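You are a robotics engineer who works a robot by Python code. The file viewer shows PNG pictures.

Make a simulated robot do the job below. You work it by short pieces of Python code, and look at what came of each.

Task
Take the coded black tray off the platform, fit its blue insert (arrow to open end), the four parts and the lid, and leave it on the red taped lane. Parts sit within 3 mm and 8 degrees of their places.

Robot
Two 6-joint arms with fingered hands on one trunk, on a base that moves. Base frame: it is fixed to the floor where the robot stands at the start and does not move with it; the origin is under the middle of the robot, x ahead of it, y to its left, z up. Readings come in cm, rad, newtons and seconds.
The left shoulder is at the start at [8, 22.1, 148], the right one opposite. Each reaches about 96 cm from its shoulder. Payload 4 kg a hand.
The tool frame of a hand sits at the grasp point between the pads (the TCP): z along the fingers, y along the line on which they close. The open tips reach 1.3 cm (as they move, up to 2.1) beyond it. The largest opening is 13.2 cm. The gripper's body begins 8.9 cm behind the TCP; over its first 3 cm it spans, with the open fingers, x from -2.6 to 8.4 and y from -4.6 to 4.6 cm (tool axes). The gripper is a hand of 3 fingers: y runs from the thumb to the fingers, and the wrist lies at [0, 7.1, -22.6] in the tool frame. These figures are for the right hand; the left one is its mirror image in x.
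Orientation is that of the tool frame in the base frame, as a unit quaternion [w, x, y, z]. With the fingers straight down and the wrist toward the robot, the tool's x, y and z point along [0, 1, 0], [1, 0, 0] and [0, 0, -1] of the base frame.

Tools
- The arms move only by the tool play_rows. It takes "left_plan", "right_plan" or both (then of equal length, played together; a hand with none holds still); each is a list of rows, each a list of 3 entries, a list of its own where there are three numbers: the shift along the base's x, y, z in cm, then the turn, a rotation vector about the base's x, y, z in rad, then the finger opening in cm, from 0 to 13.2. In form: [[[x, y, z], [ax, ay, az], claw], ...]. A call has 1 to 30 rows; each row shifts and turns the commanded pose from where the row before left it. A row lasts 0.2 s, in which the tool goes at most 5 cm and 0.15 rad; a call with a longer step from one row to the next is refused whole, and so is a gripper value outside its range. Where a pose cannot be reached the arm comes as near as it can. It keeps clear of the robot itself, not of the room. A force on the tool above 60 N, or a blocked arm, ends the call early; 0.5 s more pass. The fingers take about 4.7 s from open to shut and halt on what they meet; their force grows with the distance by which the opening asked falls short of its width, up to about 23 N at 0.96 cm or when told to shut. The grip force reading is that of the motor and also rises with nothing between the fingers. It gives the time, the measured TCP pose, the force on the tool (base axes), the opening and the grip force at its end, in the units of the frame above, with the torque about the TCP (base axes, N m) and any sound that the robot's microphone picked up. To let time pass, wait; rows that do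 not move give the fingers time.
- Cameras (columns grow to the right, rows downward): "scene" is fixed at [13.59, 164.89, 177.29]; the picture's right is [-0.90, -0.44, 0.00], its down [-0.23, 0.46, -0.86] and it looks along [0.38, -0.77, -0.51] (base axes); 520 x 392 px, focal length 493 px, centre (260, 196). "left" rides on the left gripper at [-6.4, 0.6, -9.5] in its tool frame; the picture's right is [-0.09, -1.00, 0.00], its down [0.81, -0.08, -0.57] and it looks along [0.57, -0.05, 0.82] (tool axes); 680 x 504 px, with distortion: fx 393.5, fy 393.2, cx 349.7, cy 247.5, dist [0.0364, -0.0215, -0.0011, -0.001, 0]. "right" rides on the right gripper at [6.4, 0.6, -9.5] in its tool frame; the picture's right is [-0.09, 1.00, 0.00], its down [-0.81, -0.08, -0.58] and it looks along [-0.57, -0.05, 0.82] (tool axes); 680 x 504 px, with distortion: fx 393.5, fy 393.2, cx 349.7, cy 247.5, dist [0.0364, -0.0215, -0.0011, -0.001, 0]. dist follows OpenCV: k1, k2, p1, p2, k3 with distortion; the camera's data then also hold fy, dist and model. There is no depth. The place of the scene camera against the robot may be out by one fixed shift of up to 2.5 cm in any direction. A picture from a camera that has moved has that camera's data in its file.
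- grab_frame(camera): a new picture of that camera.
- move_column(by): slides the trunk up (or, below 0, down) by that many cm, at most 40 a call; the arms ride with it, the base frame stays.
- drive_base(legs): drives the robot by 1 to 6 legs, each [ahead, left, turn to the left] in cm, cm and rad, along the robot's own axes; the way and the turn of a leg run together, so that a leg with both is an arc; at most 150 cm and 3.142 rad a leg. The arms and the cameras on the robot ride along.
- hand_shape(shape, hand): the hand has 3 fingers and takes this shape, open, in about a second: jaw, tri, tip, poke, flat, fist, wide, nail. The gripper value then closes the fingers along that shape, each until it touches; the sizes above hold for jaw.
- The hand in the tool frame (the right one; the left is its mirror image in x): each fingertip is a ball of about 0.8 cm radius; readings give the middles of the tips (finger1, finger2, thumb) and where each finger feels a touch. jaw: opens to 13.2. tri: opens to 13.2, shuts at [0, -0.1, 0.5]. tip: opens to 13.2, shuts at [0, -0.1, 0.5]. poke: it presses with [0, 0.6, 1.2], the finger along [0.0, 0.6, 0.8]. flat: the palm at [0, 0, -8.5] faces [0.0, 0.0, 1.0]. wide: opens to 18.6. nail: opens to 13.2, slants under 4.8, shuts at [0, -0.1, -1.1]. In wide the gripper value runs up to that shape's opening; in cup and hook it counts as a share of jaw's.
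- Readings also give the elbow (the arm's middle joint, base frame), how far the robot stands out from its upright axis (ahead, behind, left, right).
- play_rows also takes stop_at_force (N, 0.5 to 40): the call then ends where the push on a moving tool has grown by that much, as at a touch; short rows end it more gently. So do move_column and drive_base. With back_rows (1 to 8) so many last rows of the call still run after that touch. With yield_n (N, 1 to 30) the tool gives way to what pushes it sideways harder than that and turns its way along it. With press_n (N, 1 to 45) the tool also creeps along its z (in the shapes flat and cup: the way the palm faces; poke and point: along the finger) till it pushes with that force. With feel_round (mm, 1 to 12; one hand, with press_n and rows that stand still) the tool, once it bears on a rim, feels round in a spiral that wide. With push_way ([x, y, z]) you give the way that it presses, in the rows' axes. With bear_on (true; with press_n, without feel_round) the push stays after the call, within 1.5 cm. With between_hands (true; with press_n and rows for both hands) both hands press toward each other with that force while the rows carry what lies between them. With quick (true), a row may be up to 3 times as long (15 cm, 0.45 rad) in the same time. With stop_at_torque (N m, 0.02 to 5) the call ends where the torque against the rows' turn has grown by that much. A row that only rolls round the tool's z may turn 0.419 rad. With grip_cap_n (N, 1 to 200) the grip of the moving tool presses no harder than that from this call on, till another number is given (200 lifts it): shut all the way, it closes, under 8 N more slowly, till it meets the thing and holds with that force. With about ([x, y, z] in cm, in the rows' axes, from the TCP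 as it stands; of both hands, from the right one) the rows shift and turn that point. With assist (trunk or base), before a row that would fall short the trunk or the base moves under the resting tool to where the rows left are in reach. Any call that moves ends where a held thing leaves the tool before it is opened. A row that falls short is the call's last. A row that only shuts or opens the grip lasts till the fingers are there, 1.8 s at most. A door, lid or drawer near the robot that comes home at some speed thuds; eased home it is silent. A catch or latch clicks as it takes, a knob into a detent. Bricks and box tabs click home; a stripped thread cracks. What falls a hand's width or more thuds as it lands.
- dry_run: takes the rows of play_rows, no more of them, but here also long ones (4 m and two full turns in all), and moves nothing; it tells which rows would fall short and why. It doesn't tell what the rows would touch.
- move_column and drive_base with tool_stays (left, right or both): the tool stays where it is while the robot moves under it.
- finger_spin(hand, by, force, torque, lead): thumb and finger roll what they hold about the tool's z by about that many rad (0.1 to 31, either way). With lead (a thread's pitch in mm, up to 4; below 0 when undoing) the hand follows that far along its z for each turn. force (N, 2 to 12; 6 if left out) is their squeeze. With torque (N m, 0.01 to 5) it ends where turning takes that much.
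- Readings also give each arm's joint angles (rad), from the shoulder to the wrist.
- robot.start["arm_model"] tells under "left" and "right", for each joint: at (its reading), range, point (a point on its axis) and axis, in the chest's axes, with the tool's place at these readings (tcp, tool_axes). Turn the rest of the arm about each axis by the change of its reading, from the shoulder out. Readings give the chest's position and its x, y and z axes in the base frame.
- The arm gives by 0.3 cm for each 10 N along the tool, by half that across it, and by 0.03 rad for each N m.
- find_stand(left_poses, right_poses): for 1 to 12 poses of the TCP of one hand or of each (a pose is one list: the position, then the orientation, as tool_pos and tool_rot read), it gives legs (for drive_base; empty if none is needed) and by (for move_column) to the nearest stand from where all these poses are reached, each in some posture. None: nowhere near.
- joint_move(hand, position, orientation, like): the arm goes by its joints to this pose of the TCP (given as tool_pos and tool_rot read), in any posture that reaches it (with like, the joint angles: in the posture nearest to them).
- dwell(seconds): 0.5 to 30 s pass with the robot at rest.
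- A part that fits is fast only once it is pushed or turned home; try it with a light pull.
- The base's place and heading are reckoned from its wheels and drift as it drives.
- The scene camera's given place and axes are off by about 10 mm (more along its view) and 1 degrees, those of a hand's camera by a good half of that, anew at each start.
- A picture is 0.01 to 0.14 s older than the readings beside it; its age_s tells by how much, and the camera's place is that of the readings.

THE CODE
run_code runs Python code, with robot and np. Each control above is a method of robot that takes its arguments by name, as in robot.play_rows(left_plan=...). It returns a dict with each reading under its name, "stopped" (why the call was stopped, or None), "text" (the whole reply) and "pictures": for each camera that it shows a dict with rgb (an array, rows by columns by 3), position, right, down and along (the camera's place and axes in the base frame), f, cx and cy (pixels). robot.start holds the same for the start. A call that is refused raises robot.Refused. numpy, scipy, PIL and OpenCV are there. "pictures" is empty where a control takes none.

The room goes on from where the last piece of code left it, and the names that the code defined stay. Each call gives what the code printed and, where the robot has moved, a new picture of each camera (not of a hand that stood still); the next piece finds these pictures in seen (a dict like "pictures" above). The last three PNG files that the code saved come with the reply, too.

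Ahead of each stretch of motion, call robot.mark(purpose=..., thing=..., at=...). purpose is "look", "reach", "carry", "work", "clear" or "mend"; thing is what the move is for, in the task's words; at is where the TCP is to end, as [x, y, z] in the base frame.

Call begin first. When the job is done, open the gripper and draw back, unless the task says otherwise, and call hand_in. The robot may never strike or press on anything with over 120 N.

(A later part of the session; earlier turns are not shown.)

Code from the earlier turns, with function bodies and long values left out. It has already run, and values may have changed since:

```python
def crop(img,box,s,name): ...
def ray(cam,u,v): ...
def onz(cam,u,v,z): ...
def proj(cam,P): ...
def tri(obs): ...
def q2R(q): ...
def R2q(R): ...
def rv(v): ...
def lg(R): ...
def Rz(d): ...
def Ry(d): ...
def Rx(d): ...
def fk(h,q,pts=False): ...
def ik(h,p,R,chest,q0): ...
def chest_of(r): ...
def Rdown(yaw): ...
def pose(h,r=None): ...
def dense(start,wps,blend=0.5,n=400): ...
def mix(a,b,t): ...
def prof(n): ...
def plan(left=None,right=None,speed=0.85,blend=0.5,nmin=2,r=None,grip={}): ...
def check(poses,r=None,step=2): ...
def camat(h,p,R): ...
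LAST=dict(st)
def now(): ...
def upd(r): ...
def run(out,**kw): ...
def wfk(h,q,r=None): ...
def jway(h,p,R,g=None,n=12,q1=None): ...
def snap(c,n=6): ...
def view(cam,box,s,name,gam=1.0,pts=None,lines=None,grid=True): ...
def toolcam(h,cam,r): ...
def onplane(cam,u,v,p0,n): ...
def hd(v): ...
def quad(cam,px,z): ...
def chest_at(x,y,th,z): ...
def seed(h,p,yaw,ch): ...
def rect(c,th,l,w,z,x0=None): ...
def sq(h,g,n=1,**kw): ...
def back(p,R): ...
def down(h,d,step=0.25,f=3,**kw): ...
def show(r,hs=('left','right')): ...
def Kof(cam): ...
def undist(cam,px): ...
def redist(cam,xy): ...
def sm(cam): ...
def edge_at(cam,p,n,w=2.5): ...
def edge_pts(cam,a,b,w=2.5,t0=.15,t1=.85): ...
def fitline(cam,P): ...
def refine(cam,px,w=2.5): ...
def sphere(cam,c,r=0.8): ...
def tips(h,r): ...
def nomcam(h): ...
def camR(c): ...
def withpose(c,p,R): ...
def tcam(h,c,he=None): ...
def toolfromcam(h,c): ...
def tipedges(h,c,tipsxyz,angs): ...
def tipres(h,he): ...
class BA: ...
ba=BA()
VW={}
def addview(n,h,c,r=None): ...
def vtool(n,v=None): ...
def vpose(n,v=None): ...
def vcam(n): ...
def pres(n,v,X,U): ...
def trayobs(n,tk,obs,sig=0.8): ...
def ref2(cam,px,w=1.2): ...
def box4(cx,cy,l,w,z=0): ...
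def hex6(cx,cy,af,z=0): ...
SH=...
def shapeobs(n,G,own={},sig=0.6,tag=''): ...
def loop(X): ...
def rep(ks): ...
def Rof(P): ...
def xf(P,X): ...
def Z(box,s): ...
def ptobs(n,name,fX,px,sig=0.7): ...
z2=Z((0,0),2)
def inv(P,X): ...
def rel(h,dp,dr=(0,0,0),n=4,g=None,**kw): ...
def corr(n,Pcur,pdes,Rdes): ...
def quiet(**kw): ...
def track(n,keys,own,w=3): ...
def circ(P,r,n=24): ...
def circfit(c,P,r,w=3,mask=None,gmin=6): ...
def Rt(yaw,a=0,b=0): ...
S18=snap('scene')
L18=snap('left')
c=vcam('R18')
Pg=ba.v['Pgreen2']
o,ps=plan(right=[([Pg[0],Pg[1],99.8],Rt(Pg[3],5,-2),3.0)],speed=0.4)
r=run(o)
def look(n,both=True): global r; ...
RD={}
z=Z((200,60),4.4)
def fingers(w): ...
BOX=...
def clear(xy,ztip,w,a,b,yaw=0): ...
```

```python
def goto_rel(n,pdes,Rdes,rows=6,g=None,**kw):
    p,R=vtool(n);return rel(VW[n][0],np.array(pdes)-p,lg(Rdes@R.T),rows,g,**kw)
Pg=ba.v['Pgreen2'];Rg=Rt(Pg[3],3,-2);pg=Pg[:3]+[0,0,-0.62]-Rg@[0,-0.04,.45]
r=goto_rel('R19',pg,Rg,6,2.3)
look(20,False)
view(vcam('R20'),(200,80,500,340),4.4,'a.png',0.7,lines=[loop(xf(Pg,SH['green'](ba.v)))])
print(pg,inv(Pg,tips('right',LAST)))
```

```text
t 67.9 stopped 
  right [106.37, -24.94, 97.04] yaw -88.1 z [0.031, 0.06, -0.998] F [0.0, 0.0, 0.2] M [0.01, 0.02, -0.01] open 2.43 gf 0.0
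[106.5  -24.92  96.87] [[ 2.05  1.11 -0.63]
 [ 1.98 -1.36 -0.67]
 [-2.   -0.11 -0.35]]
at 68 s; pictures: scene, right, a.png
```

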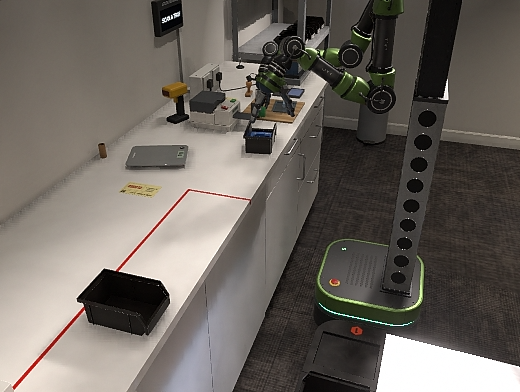

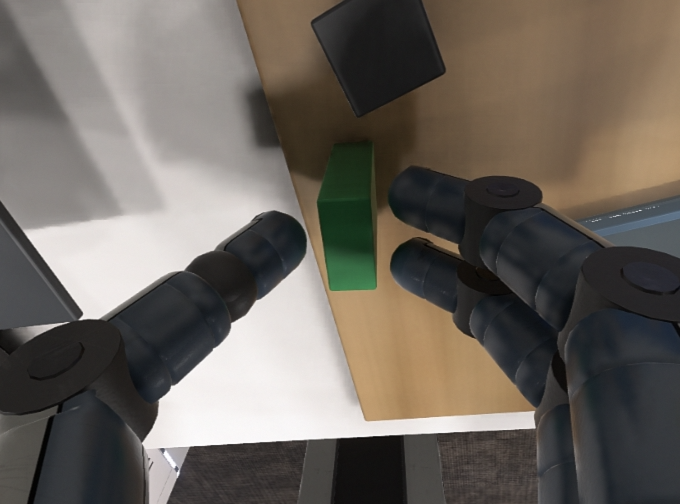

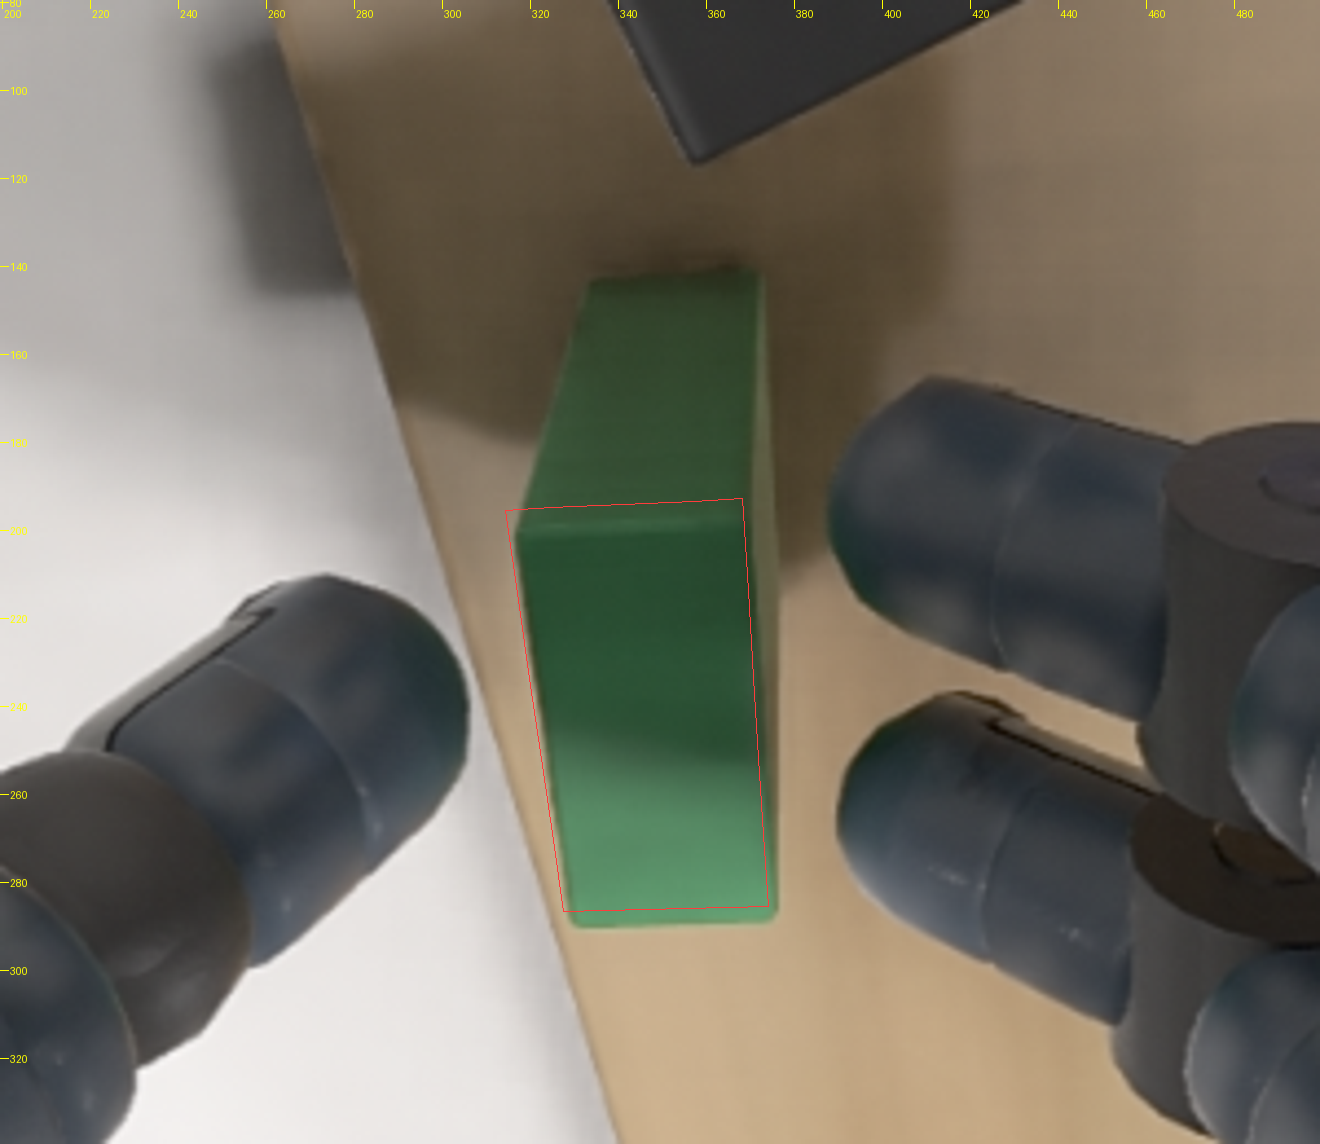

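```python
z=Z((200,80),4.4)
shapeobs('R20',{'green':ref2(VW['R20'][1],[z(513,527),z(750,517),z(780,923),z(571,929)]),'black':[(310,21),None,(446,72),(357.5,118)]},{'green':'Pgreen2'})
ptobs('R20','b',lambda v:xf(v['Pgreen2'],box4(0,0,*v['green'],-v['hgreen'][0])[:2]),[z(588,280),z(762,268)])
quiet();rep(['Pgreen2','green','hgreen','heright'])
p,R=vtool('R20');print(inv(ba.v['Pgreen2'],p+np.array(LAST['right_fingertips'])@R.T))
r=sq('right',0,2,grip_cap_n=7)
look(21,False)
view(vcam('R21'),(200,80,500,340),4.4,'a.png',0.7)
```

```text
{'R16': 0.19, 'R19': 0.46, 'R19b': 0.64, 'R18': 0.31, 'R18b': 0.46, 'R20': 0.55, 'R20b': 0.22}
Pgreen2 [106.51 -24.88  97.07 -87.65] [0.05 0.04 0.06 0.26]
green [1.37 2.96] [0.01 0.02]
hgreen [4.35] [0.05]
heright [-0.28 -0.04  0.59  0.31  0.42 -1.45] [0.04 0.03 0.03 0.17 0.17 0.23]
[[ 1.97  1.2  -0.79]
 [ 1.89 -1.27 -0.83]
 [-2.08 -0.01 -0.51]]
t 69.2 stopped 
  right [106.37, -24.95, 97.02] yaw -88.1 z [0.031, 0.06, -0.998] F [0.9, 0.2, -0.5] M [0.02, -0.03, -0.01] open 1.2 gf 7.4
   left_mean force [-0.01, 0.2, 0.23]
   right_mean force [0.11, -0.26, 0.07]
   right_touch [[1.1, 0.71, 0.41], [-1.19, 0.71, 0.52], [-0.01, -0.68, 0.28]]
  tips [[1.25, 1.31, 0.5], [-1.22, 1.38, 0.54], [-0.01, -1.33, 0.23]]
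at 69 s; pictures: scene, right, a.png
```

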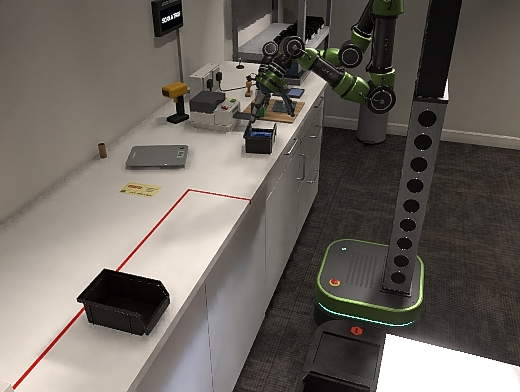

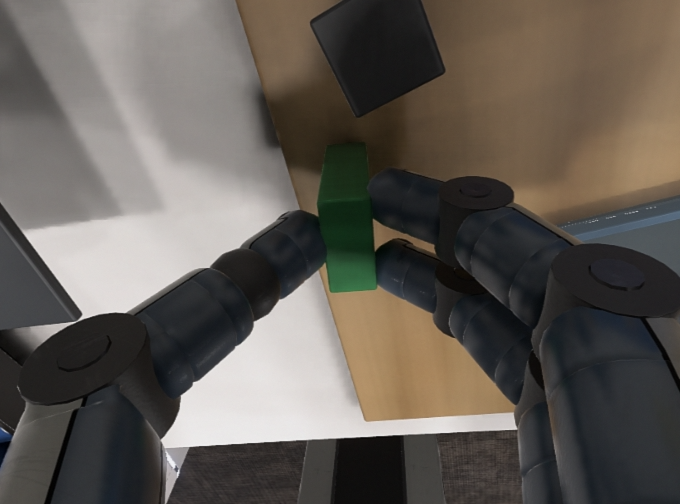

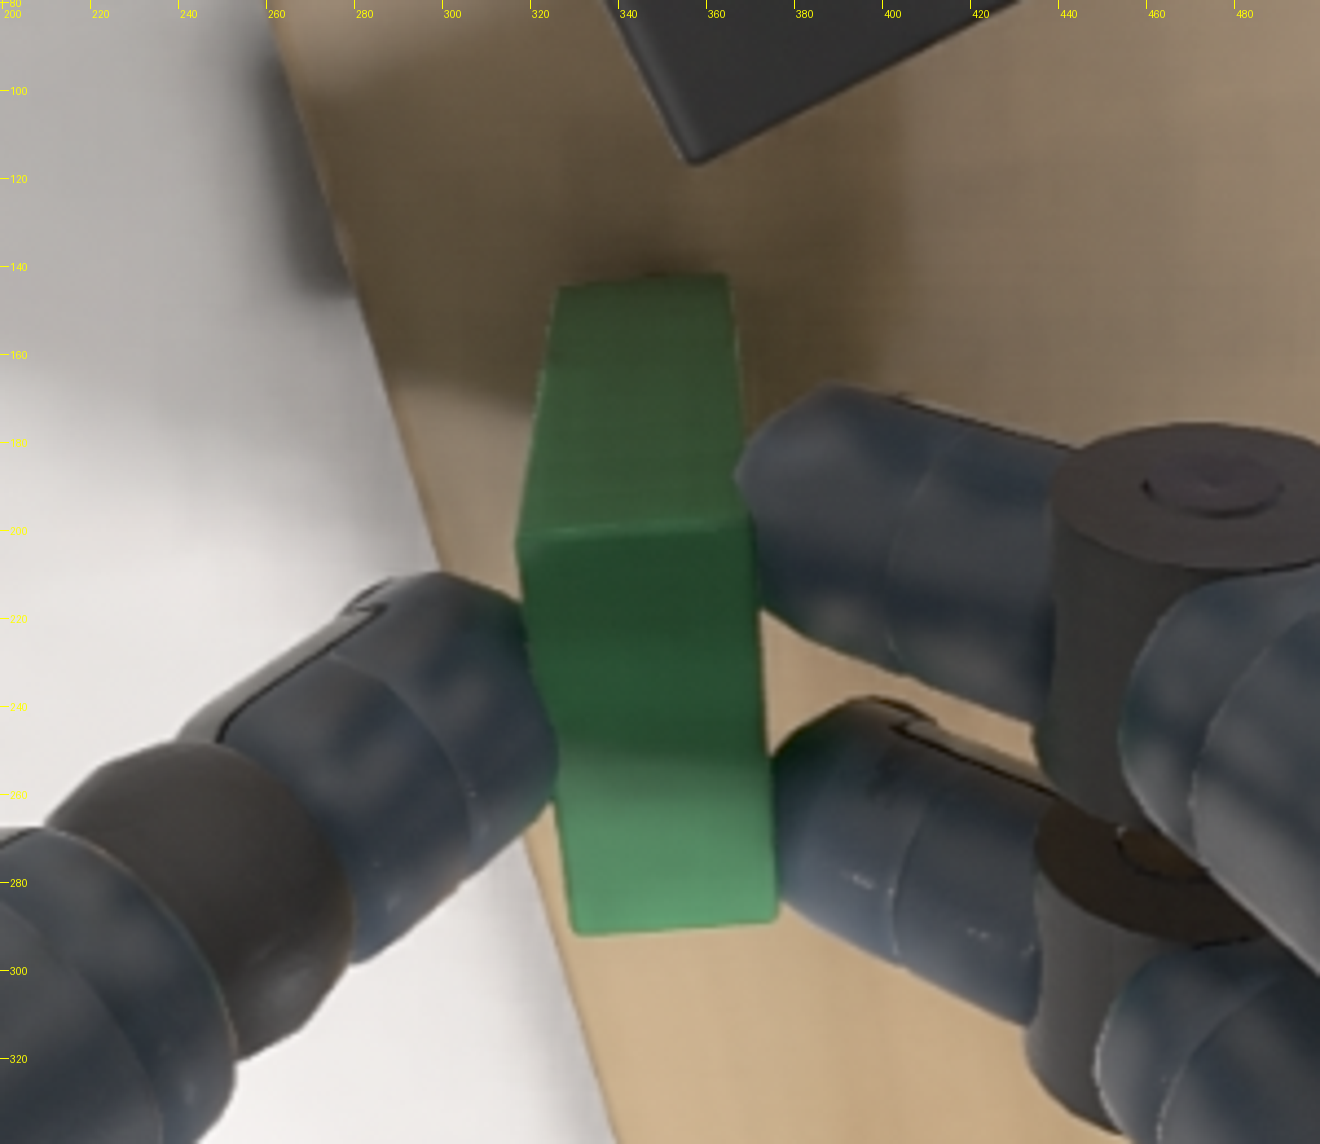

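```python
I=ba.v['I2'];tg=xf(I,[[*ba.v['prect'][:2],0]])[0];p,R,_=pose('right');Rp=Rt(I[3],0,-2)
o,ps=plan(right=[(p+[0,0,8],R),([tg[0],tg[1],106],Rp),([tg[0],tg[1],103.5],Rp)],speed=0.55,blend=0.45);check(ps)
robot.mark(purpose='carry',thing='green part',at=[tg[0],tg[1],97.5])
r=run(o);look(22)
IK=('ins','prect','psq','phex','hand','arrow')
def ilines(k): return [loop(xf(ba.v[k],SH[s](ba.v))) for s in IK]
view(vcam('R22'),(220,60,600,330),3.5,'a.png',0.6,lines=ilines('I2'))
view(vcam('L22'),(210,230,390,400),7,'b.png',0.6)
```

```text
right 19 rows; margins 0.55 0.50 0.41 0.41 0.44 0.48 0.52 0.56 0.61 0.68 0.69 q [-0.7   0.54  0.    1.15  0.6  -1.31  2.04]
t 74.3 stopped 
  right [95.14, 5.97, 103.42] yaw -71.2 z [0.037, 0.012, -0.999] F [1.0, 0.5, -0.3] M [0.02, 0.02, -0.02] open 1.2 gf 7.3
   right_touch [[1.06, 0.67, 0.53], [-1.2, 0.75, 0.45], [-0.03, -0.7, 0.36]]
at 74 s; pictures: scene, right, a.png, b.png
```

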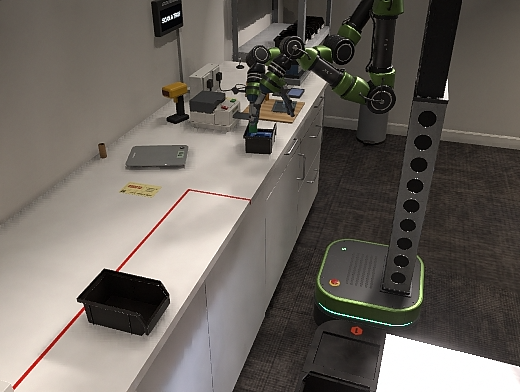

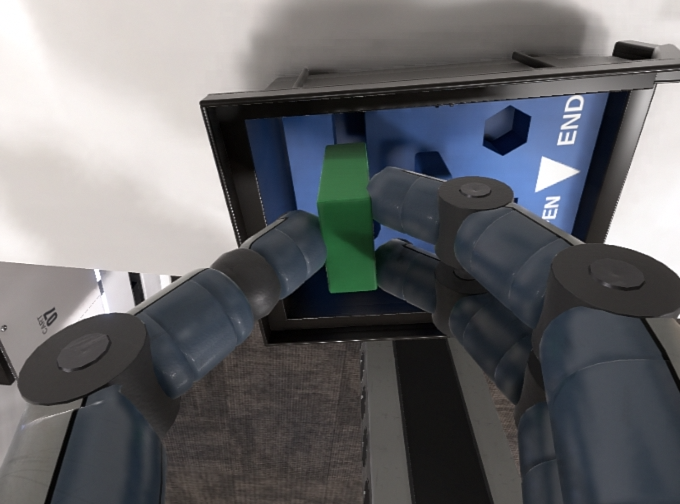

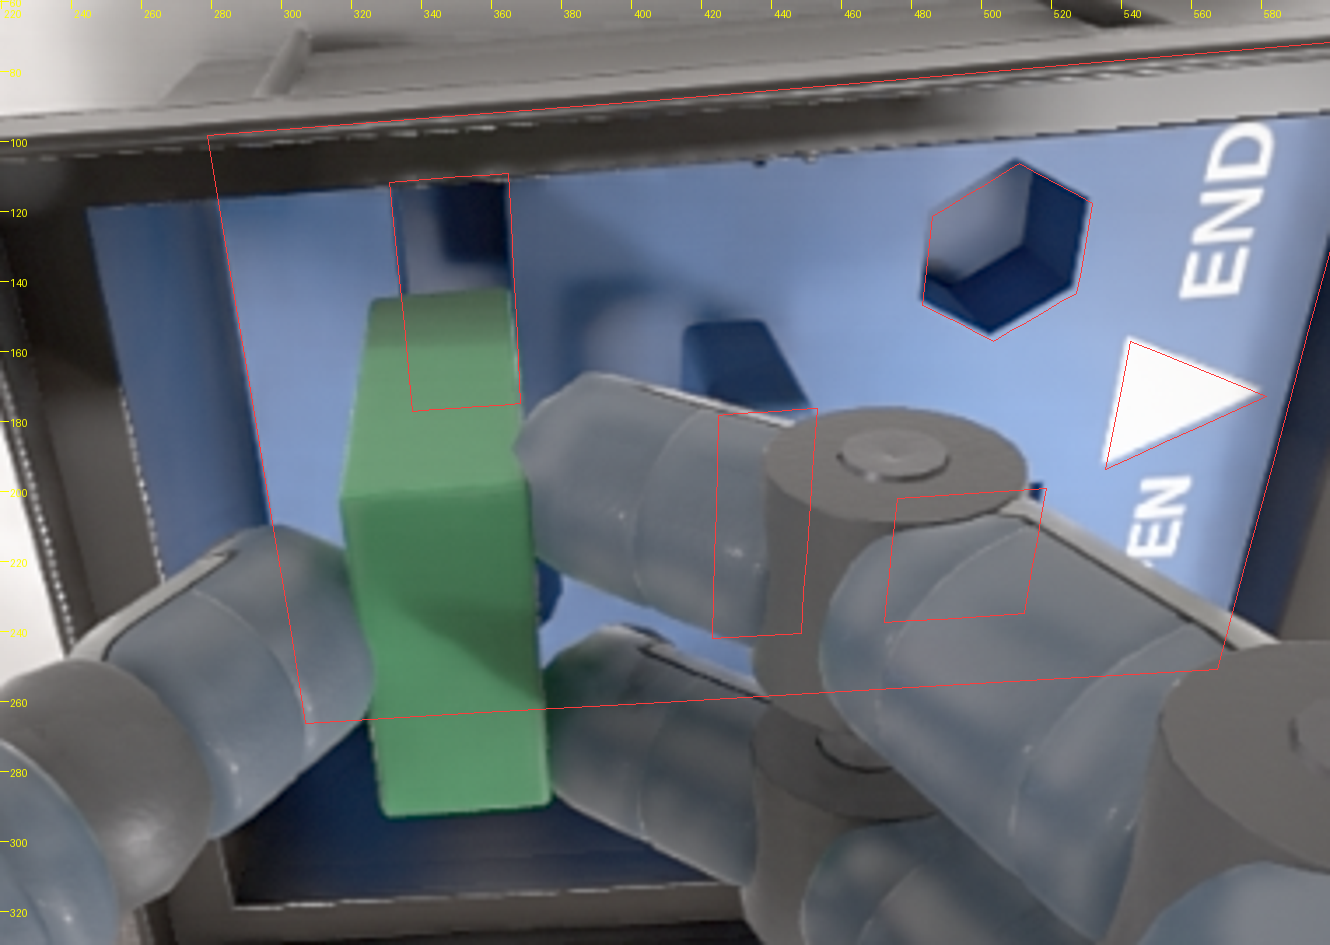

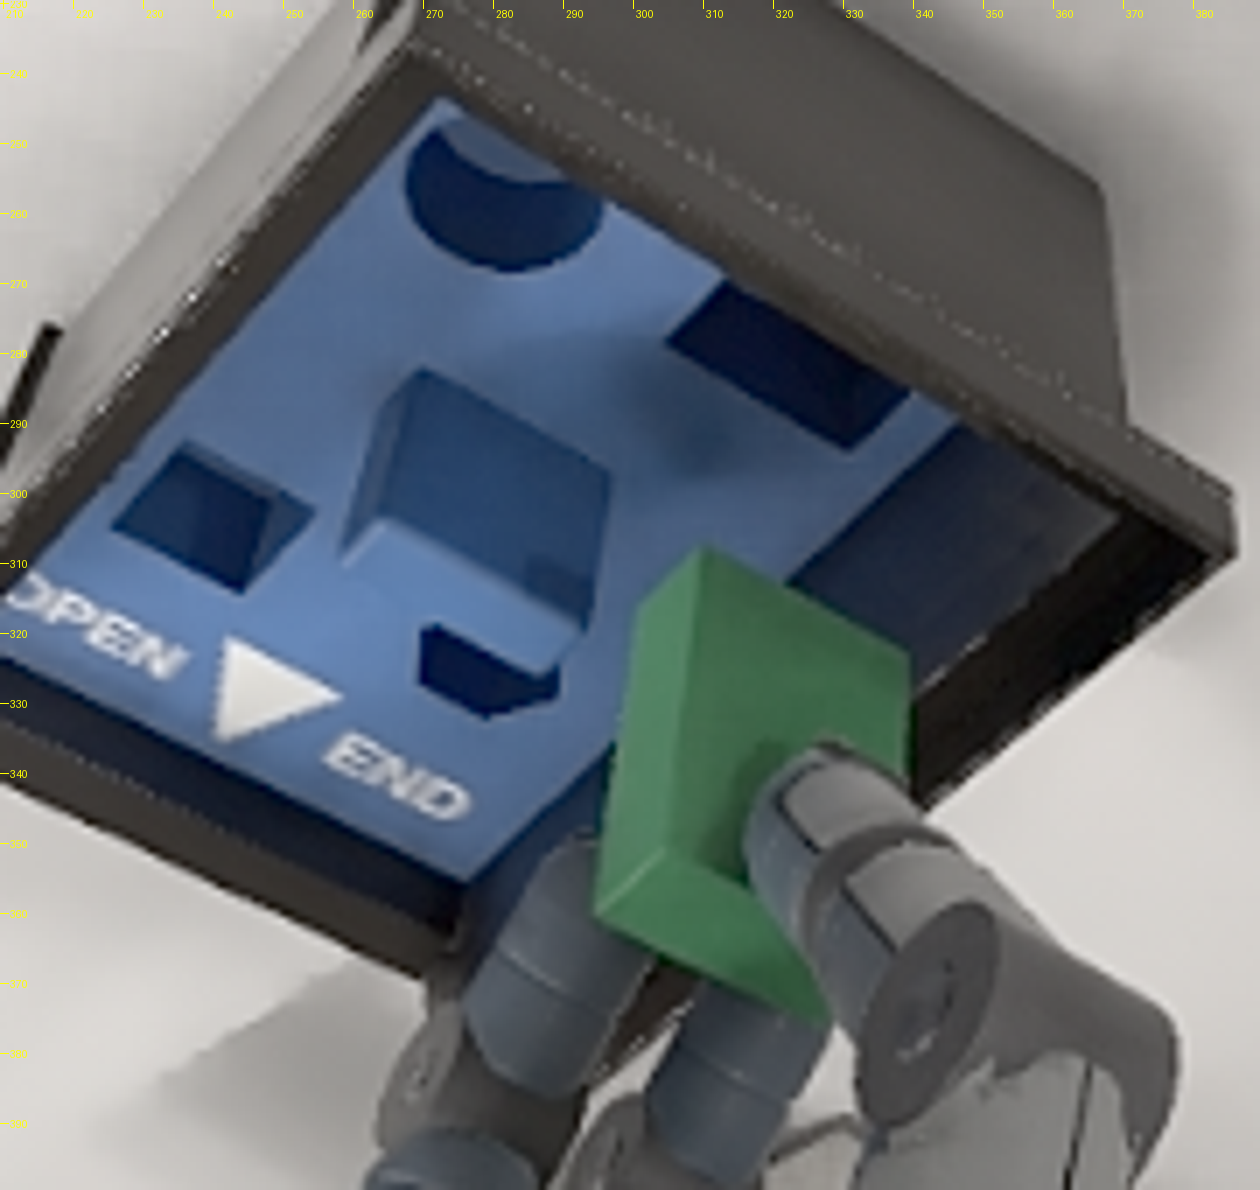

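```python
def trackins(n,keys,I='I2',w=3):
    ow={k:I for k in IK};G=track(n,keys,ow,w);shapeobs(n,G,ow,tag='i')
def part8(k,v):
    t=SH[k](v);return np.r_[t,t-[0,0,v['h'+k][0]]]
def partobs(n,k,P,d,sig=0.7):
    ids=list(d);ptobs(n,k,lambda v:xf(v[P],part8(k,v)[ids]),[d[i] for i in ids],sig)
y=Z((220,60),3.5);z=Z((210,230),7)
trackins('R22',['phex','arrow']);trackins('L22',['psq','arrow'])
shapeobs('L22',{'prect':[None,z(850,452),z(663,341),None],'ins':[None,z(467,884),None,None]},{k:'I2' for k in IK},tag='j')
ba.var('G22',[95.1,6,103.5,-71.5,0,0],[2,2,2,10,10,10])
t=ref2(VW['R22'][1],[y(341,497),y(528,484),y(552,805),y(383,817)])
partobs('R22','green','G22',{0:t[0],1:t[1],2:t[2],3:t[3],4:y(370,297),5:y(512,288)})
partobs('L22','green','G22',{7:z(706,544),4:z(910,657),6:z(637,606),3:z(665,846),2:z(592,914),1:z(824,1024)})
quiet();rep(['G22','I2','hgreen','heright','heleft'])
def report(P,k,pk,I='I2'):
    v=ba.v;b=inv(v[I],xf(v[P],[[0,0,-v['h'+k][0]],[0,0,0]]))-[*pk[:2],0];print('bottom off',b[0],'top off',b[1],'yaw off %.1f'%(v[P][3]-v[I][3]))
report('G22','green',ba.v['prect'])
```

```text
{'R20': 0.56, 'R20b': 0.32, 'R22i': 0.33, 'L22i': 0.3, 'L22j': 0.45, 'R22green': 0.5, 'L22green': 0.45}
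G22 [ 95.11   5.94 103.54 -71.16   0.24   0.15] [0.05 0.05 0.05 0.36 0.28 0.3 ]
I2 [ 94.24   1.25  94.35 -71.32] [0.05 0.04 0.05 0.15]
hgreen [4.38] [0.04]
heright [-0.28 -0.05  0.59  0.23  0.39 -1.48] [0.04 0.03 0.03 0.16 0.16 0.22]
heleft [ 0.07  0.22 -0.83  0.52 -0.21 -0.77] [0.03 0.03 0.03 0.15 0.17 0.19]
bottom off [0.02 0.09 4.81] top off [0.03 0.07 9.19] yaw off 0.2
at 74 s; pictures: none, as the robot has not moved
```

```python
def aim(n,P,k,pk,zb,lean=0,I='I2',yaw=True,off=(0,0),lean2=0):
    v=ba.v;Rd=(Rof(v[I])@Ry(lean)@Rx(lean2));
    if not yaw: Rd=Rd@Rz(v[P][3]-v[I][3])
    b=xf(v[I],[[pk[0]+off[0],pk[1]+off[1],zb]])[0];return corr(n,v[P],b+Rd@[0,0,v['h'+k][0]],Rd)
dp,dr=aim('R22','G22','green',ba.v['prect'],0.4,3);print(dp,np.degrees(dr))
r=rel('right',dp,dr,8);look(23)
def carry(P,n0,n1):
    p0,R0=vtool(n0);p1,R1_=vtool(n1);D=R1_@R0.T;R=D@Rof(P);yw=hd(R[:,0]);e=np.degrees(lg(Rz(-yw)@R));return [*(p1+D@(P[:3]-p0)),yw,e[0],e[1]]
def plines(k,P):
    X=xf(ba.v[P],part8(k,ba.v));n=len(X)//2;return [loop(X[:n]),loop(X[n:])]+[X[[i,i+n]] for i in range(n)]
ba.var('G23',carry(ba.v['G22'],'R22','R23'),[2,2,2,10,10,10])
view(vcam('R23'),(220,80,680,330),3,'a.png',0.6,lines=ilines('I2'))
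view(vcam('L23'),(210,230,390,400),7,'b.png',0.6)
```

```text
[-0.   -0.2  -4.42] [ 2.62  1.14 -0.15]
t 76.2 stopped 
  right [95.18, 5.67, 98.96] yaw -71.2 z [0.02, 0.052, -0.998] F [-0.2, 0.1, -0.2] M [0.01, 0.0, 0.02] open 1.25 gf 6.6
   right_touch [[1.02, 0.66, 0.49], [-1.17, 0.64, 0.46], [0.0, -0.69, 0.27]]
at 76 s; pictures: scene, right, a.png, b.png
```

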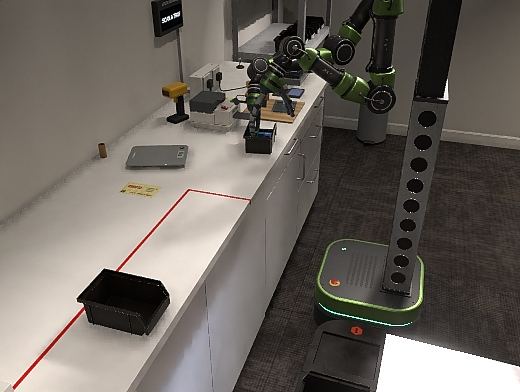

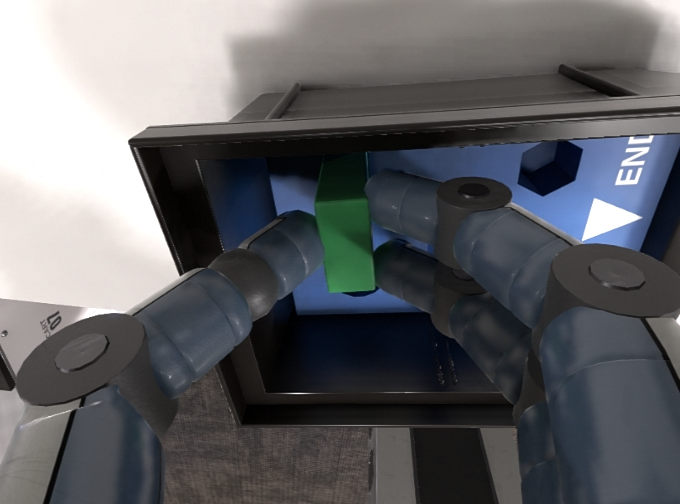

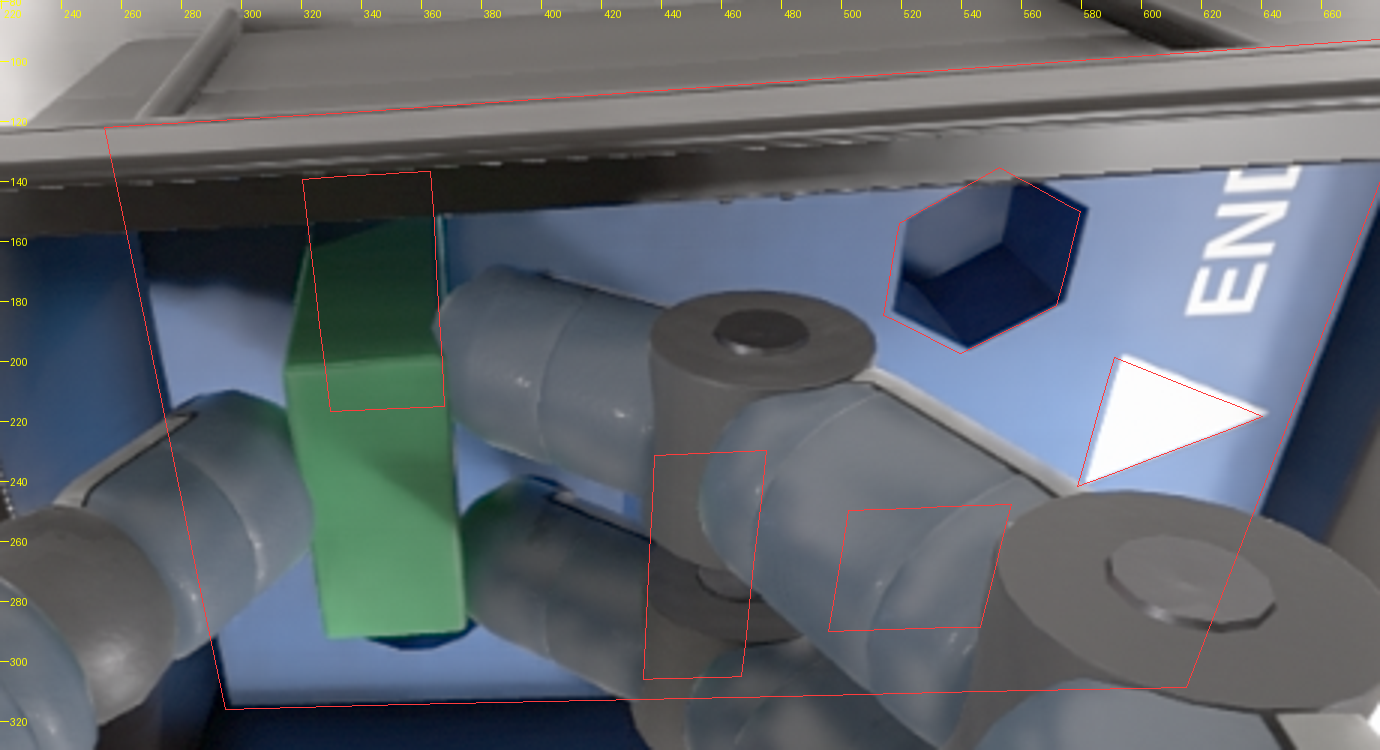

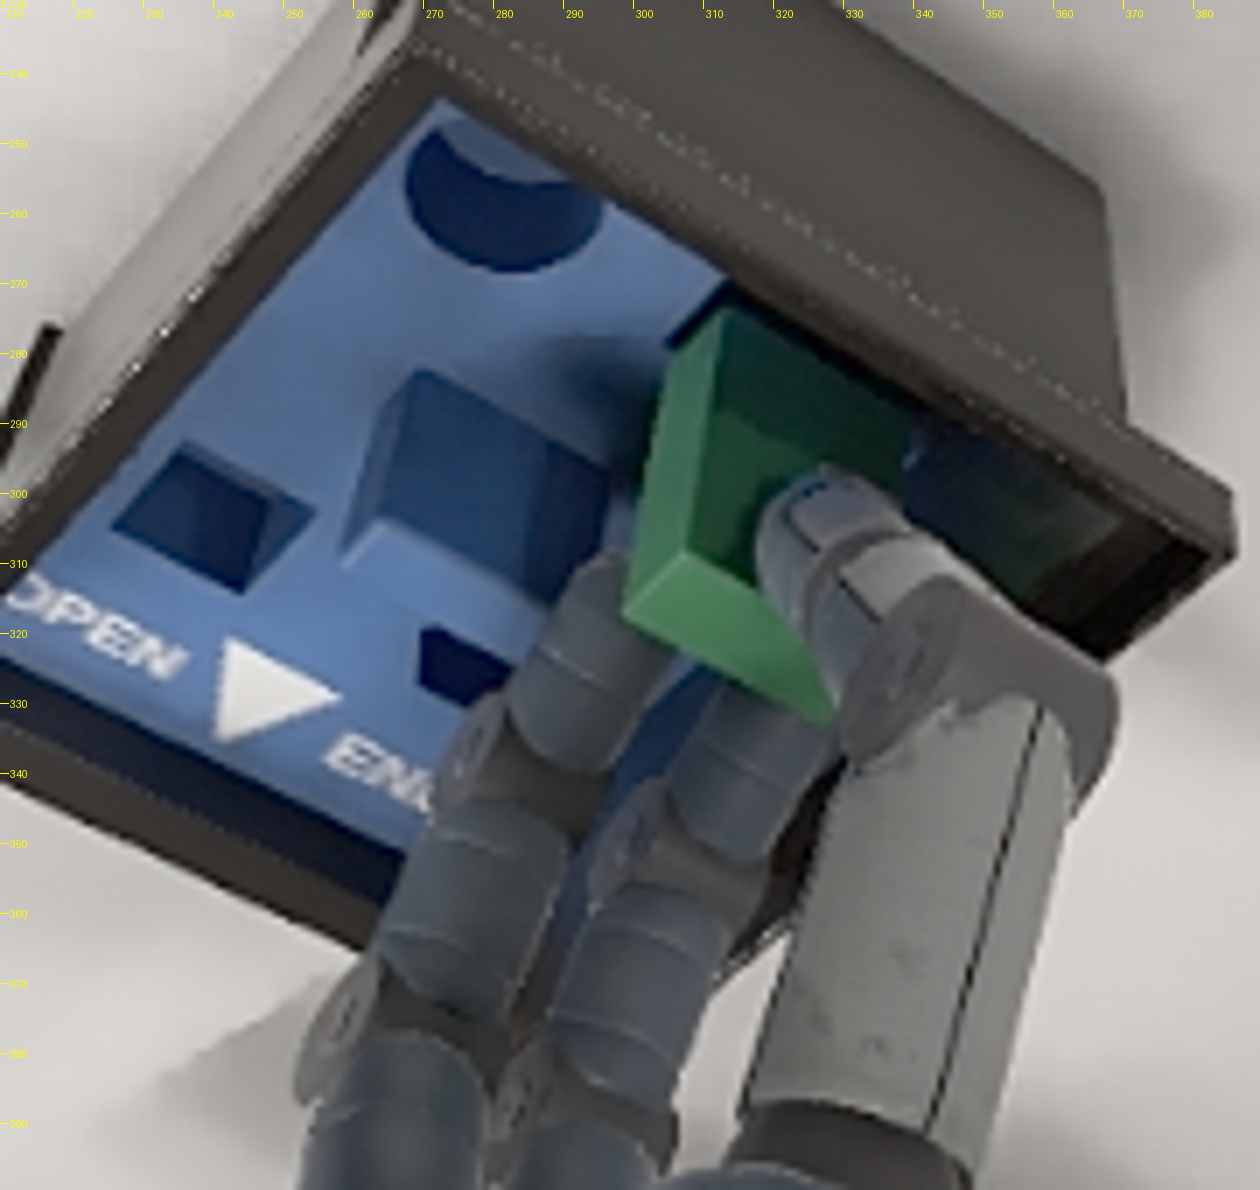

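```python
y=Z((220,80),3)
ow={k:'I2' for k in IK}
trackins('R23',['arrow'],w=4);trackins('L23',['psq','arrow'])
hx=ref2(VW['R23'][1],[y(1007,164),y(1089,208),y(1065,301),y(967,350),y(891,311),y(907,219)])
shapeobs('R23',{'phex':[None,None,hx[2],hx[3],hx[4],hx[5]],'ins':[None,None,None,y(231,703)]},ow,tag='j')
t=ref2(VW['R23'][1],[y(284,368),y(445,358),y(468,629),y(327,638)])
partobs('R23','green','G23',{0:t[0],1:t[1],2:t[2],3:t[3]})
partobs('L23','green','G23',{7:z(727,298),6:z(667,355),3:z(686,547),2:z(619,613),1:z(828,728)})
def edgeobs(n,name,fX,segs,sig=0.6):
    # fX gives pairs of 3D points; segs gives the pixels that lie on each of those lines
    Us=[np.c_[undist(VW[n][1],s),np.ones(len(s))] for s in segs]
    def f(v):
        p,R=vpose(n,v);o=[]
        for (a,b),U in zip(fX(v),Us):
            l=np.cross((a-p)@R,(b-p)@R);o.append(U@l/np.linalg.norm(l[:2])*393/sig)
        return np.concatenate(o)
    ba.terms.append((n+name,f))
def partedges(n,k,P,d,sig=0.6):
    ids=list(d);edgeobs(n,k+'e',lambda v:[xf(v[P],part8(k,v)[list(i)]) for i in ids],[d[i] for i in ids],sig)
partedges('R23','green','G23',{(0,4):[y(303,262)],(1,5):[y(437,225)]})
quiet();rep(['G23']);report('G23','green',ba.v['prect'])
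```

```text
{'L22green': 0.43, 'R23i': 0.19, 'L23i': 0.27, 'R23j': 0.56, 'R23green': 0.78, 'L23green': 0.7, 'R23greene': 0.12}
G23 [ 95.07   5.72  99.12 -70.51   0.5    2.38] [0.05 0.04 0.05 0.38 0.56 0.38]
bottom off [ 0.02 -0.01  0.39] top off [ 0.21 -0.05  4.79] yaw off 0.9
at 76 s; pictures: none, as the robot has not moved
```

```python
r=rel('right',[0,0,-1.35],[0,0,-0.01],7,stop_at_force=2.5);look(24)
view(vcam('R24'),(120,100,680,400),2.4,'a.png',0.6)
view(vcam('L24'),(210,230,390,400),7,'b.png',0.6)
```

```text
t 77.8 stopped 
  right [95.3, 5.73, 97.57] yaw -71.8 z [0.015, 0.057, -0.998] F [0.0, 0.3, 0.3] M [0.0, 0.0, 0.01] open 1.25 gf 7.2
   right_touch [[1.12, 0.69, 0.45], [-1.22, 0.67, 0.53], [-0.06, -0.65, 0.28]]
at 78 s; pictures: scene, right, a.png, b.png
```

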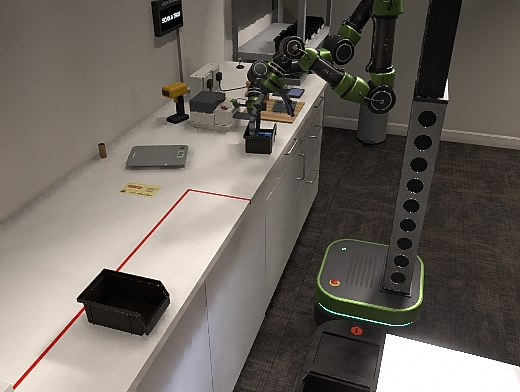

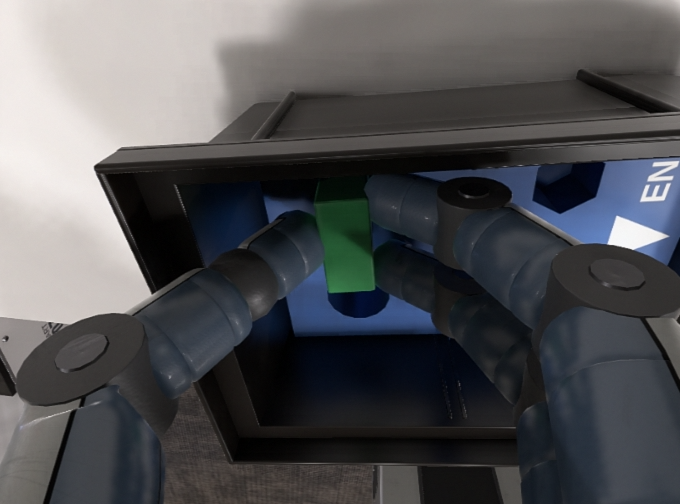

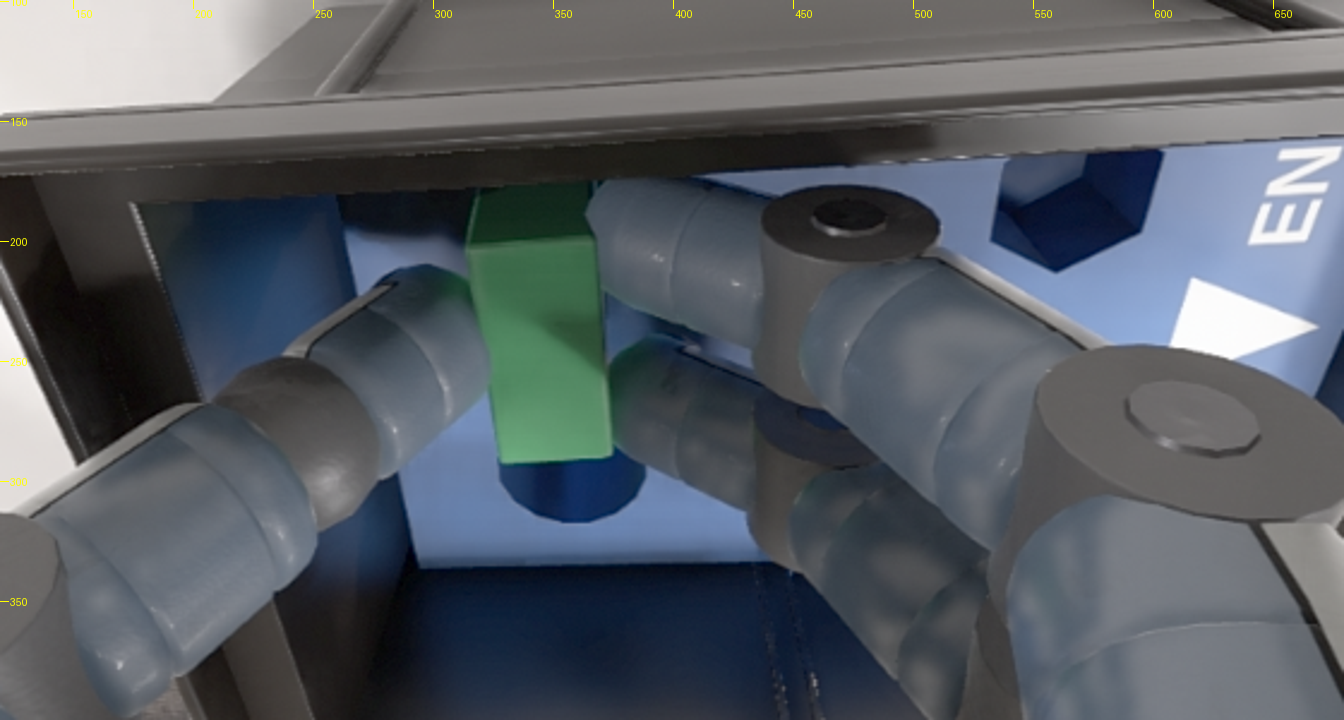

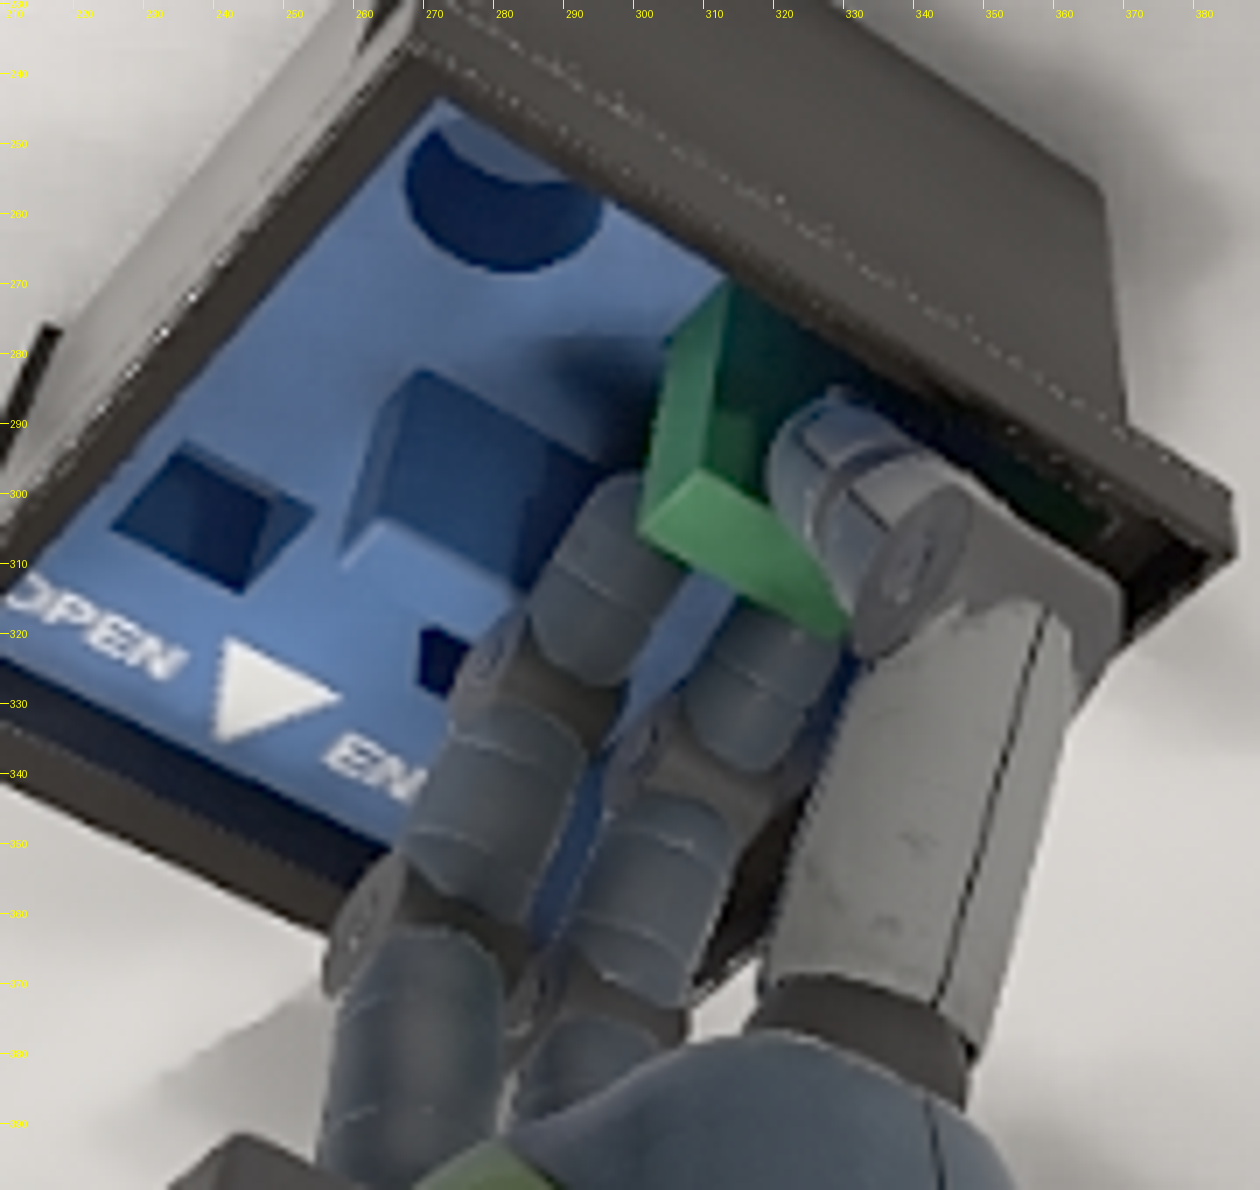

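```python
robot.mark(purpose='clear',thing='green part',at=[95.3,5.7,104])
r=sq('right',1.8,2);look(25)
ba.var('Gs',[*xf(ba.v['I2'],[[*ba.v['prect'][:2],2.4]])[0],ba.v['I2'][3]],[1,1,1,10])
view(vcam('R25'),(120,100,680,400),2.4,'a.png',0.6,lines=plines('green','Gs')[:1])
view(vcam('L25'),(210,230,390,400),7,'b.png',0.6,lines=plines('green','Gs')[:1])
```

```text
t 79.2 stopped 
  right [95.25, 5.71, 97.61] yaw -71.9 z [0.015, 0.057, -0.998] F [-0.9, 0.2, 0.6] M [-0.02, 0.01, -0.03] open 1.59 gf 0.0
   left_mean force [0.08, 0.01, -0.26]
   right_mean force [-0.14, 0.31, 0.3]
   right_touch [None, [-1.18, 2.91, 0.34], None]
  tips [[1.19, 1.55, 0.52], [-1.2, 1.47, 0.48], [0.04, -1.66, 0.4]]
at 79 s; pictures: scene, right, a.png, b.png
```

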